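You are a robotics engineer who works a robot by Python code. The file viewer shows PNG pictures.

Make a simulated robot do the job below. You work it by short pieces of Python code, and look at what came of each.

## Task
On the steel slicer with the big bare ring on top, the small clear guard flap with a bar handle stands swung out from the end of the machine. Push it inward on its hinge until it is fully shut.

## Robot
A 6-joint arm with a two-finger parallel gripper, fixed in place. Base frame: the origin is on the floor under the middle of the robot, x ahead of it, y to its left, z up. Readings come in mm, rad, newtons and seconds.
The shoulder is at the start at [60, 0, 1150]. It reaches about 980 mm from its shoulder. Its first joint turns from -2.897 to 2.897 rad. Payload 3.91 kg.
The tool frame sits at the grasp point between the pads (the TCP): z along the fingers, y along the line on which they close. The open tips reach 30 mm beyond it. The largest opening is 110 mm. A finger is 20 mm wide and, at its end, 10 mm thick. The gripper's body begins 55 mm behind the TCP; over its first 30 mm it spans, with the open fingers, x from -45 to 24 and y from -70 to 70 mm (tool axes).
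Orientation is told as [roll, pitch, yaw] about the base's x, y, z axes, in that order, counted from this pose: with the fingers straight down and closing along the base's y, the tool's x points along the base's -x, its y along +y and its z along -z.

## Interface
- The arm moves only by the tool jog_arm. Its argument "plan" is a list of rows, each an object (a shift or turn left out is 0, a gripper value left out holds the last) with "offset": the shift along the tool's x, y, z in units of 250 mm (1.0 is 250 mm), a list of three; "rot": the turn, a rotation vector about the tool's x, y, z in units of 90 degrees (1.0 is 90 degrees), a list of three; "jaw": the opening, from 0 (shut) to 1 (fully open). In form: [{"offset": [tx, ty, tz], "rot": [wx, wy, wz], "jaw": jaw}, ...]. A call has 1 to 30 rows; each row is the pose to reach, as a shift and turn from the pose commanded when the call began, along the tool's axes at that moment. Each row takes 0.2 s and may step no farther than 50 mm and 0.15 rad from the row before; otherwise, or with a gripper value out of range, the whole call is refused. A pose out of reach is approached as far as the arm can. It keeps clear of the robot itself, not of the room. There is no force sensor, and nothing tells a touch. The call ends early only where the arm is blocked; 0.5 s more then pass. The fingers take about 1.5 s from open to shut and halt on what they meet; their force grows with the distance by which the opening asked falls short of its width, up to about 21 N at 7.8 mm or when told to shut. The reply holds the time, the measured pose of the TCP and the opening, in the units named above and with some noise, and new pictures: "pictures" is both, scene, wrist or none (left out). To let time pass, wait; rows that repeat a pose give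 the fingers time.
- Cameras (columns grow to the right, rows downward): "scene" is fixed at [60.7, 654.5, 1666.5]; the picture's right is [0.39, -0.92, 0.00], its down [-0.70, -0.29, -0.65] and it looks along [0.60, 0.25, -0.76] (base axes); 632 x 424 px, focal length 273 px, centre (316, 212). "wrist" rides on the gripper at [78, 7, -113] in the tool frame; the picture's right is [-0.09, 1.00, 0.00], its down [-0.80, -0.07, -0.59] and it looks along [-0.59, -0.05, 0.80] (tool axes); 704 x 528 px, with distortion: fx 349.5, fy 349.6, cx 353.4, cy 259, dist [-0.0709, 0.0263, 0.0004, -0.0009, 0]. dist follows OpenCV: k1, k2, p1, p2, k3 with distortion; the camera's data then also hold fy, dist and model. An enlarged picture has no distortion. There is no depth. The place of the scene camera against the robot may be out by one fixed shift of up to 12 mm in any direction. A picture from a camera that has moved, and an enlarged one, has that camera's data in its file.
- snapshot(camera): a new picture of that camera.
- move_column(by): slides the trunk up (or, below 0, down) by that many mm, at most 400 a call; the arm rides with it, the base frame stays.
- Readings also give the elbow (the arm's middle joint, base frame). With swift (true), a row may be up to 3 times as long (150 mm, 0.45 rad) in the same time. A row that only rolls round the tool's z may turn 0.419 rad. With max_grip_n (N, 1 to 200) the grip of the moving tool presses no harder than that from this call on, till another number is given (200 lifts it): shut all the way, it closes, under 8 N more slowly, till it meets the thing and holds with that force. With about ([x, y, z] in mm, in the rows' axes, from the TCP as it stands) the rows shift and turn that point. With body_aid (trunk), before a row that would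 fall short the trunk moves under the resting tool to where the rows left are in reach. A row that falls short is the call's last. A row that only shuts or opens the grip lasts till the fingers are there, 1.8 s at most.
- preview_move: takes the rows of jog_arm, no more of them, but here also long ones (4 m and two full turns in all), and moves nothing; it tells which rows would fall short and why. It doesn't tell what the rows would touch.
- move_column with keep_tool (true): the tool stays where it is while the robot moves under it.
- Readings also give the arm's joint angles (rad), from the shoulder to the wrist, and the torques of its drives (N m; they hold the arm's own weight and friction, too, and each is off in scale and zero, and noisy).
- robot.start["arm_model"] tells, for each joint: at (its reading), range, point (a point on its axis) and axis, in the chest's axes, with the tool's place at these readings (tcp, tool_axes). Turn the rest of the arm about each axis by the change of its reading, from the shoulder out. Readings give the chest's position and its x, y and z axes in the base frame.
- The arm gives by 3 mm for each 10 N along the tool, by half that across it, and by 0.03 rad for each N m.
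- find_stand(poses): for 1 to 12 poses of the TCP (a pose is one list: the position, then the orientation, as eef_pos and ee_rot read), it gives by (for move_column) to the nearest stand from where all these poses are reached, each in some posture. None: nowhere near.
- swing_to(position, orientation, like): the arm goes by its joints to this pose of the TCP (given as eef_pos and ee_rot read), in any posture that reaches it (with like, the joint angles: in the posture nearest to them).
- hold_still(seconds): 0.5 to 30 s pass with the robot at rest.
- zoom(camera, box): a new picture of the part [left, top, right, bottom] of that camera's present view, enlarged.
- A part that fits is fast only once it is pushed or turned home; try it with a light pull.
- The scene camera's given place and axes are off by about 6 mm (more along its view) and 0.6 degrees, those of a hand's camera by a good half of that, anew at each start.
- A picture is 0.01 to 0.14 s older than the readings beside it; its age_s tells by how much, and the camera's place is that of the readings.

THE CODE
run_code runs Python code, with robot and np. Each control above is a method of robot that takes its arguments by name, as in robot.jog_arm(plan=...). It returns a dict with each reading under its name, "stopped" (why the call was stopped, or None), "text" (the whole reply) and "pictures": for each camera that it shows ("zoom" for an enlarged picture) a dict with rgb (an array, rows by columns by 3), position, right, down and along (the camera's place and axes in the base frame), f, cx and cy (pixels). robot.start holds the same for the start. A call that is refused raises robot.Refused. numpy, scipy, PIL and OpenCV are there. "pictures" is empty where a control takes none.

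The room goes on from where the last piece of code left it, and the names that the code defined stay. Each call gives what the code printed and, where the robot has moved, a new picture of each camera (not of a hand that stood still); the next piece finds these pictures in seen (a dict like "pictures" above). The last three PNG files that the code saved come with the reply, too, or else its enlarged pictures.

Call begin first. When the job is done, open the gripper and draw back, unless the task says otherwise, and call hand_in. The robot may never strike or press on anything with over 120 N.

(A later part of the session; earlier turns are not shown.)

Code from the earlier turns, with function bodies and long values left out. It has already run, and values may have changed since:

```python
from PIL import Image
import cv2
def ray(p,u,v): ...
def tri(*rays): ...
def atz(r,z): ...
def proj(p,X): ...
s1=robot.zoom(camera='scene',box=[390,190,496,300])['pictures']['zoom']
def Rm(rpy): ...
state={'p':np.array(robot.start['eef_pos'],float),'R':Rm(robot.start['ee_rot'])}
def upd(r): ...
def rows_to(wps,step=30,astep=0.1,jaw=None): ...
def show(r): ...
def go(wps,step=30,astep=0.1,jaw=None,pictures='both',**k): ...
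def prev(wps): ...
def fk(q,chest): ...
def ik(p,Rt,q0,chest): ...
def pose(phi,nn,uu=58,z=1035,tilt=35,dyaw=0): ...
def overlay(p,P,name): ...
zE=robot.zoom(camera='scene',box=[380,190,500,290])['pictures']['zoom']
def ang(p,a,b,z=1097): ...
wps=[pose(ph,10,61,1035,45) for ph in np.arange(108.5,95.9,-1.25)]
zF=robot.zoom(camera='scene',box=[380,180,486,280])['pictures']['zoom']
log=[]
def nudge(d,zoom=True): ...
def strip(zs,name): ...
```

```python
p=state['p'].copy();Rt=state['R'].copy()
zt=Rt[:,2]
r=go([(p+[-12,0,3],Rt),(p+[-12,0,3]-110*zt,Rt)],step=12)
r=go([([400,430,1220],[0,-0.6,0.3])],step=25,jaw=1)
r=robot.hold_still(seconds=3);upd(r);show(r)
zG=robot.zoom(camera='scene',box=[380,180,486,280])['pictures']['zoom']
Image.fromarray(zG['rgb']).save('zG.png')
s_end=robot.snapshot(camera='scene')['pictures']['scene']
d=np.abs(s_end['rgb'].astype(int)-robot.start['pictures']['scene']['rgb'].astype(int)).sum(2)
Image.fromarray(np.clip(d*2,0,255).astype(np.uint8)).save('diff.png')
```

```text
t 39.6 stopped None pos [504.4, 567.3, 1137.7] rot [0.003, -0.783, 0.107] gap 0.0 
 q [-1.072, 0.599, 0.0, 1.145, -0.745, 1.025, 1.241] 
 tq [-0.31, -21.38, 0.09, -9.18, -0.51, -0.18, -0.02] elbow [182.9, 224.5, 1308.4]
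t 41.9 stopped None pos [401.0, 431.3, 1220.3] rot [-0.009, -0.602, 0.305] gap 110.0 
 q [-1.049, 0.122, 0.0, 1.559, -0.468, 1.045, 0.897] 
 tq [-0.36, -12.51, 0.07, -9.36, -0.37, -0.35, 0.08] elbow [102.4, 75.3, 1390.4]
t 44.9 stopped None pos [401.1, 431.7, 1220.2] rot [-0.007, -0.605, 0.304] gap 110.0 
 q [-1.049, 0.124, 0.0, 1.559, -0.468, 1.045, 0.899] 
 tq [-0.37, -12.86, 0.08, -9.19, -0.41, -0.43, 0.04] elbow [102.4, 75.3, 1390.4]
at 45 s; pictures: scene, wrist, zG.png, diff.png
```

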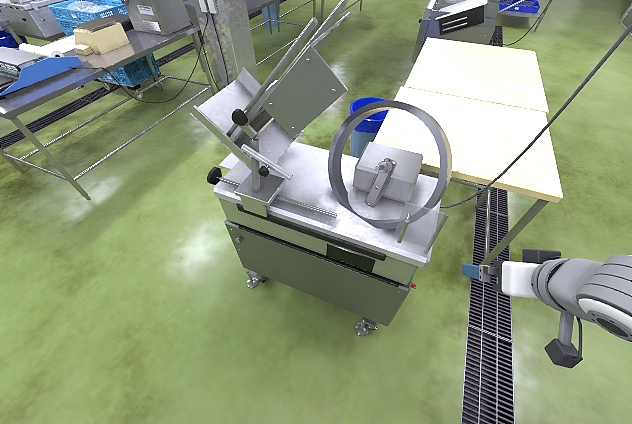

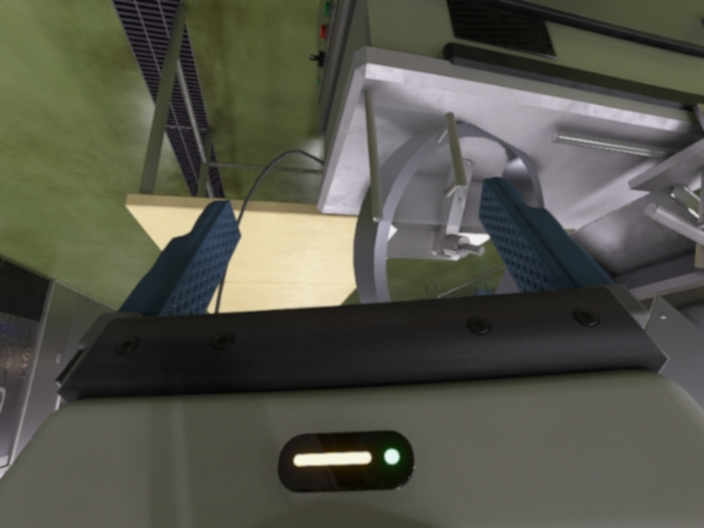

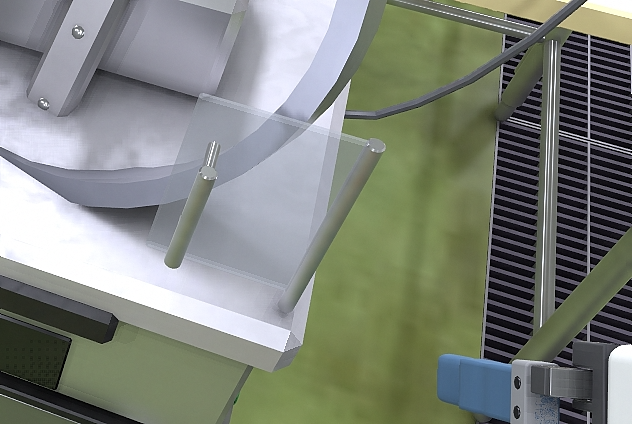

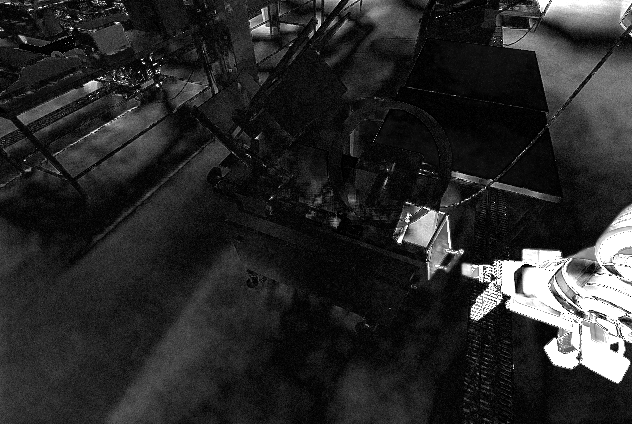

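Request:
hand_in()

```text
Handed in.
```

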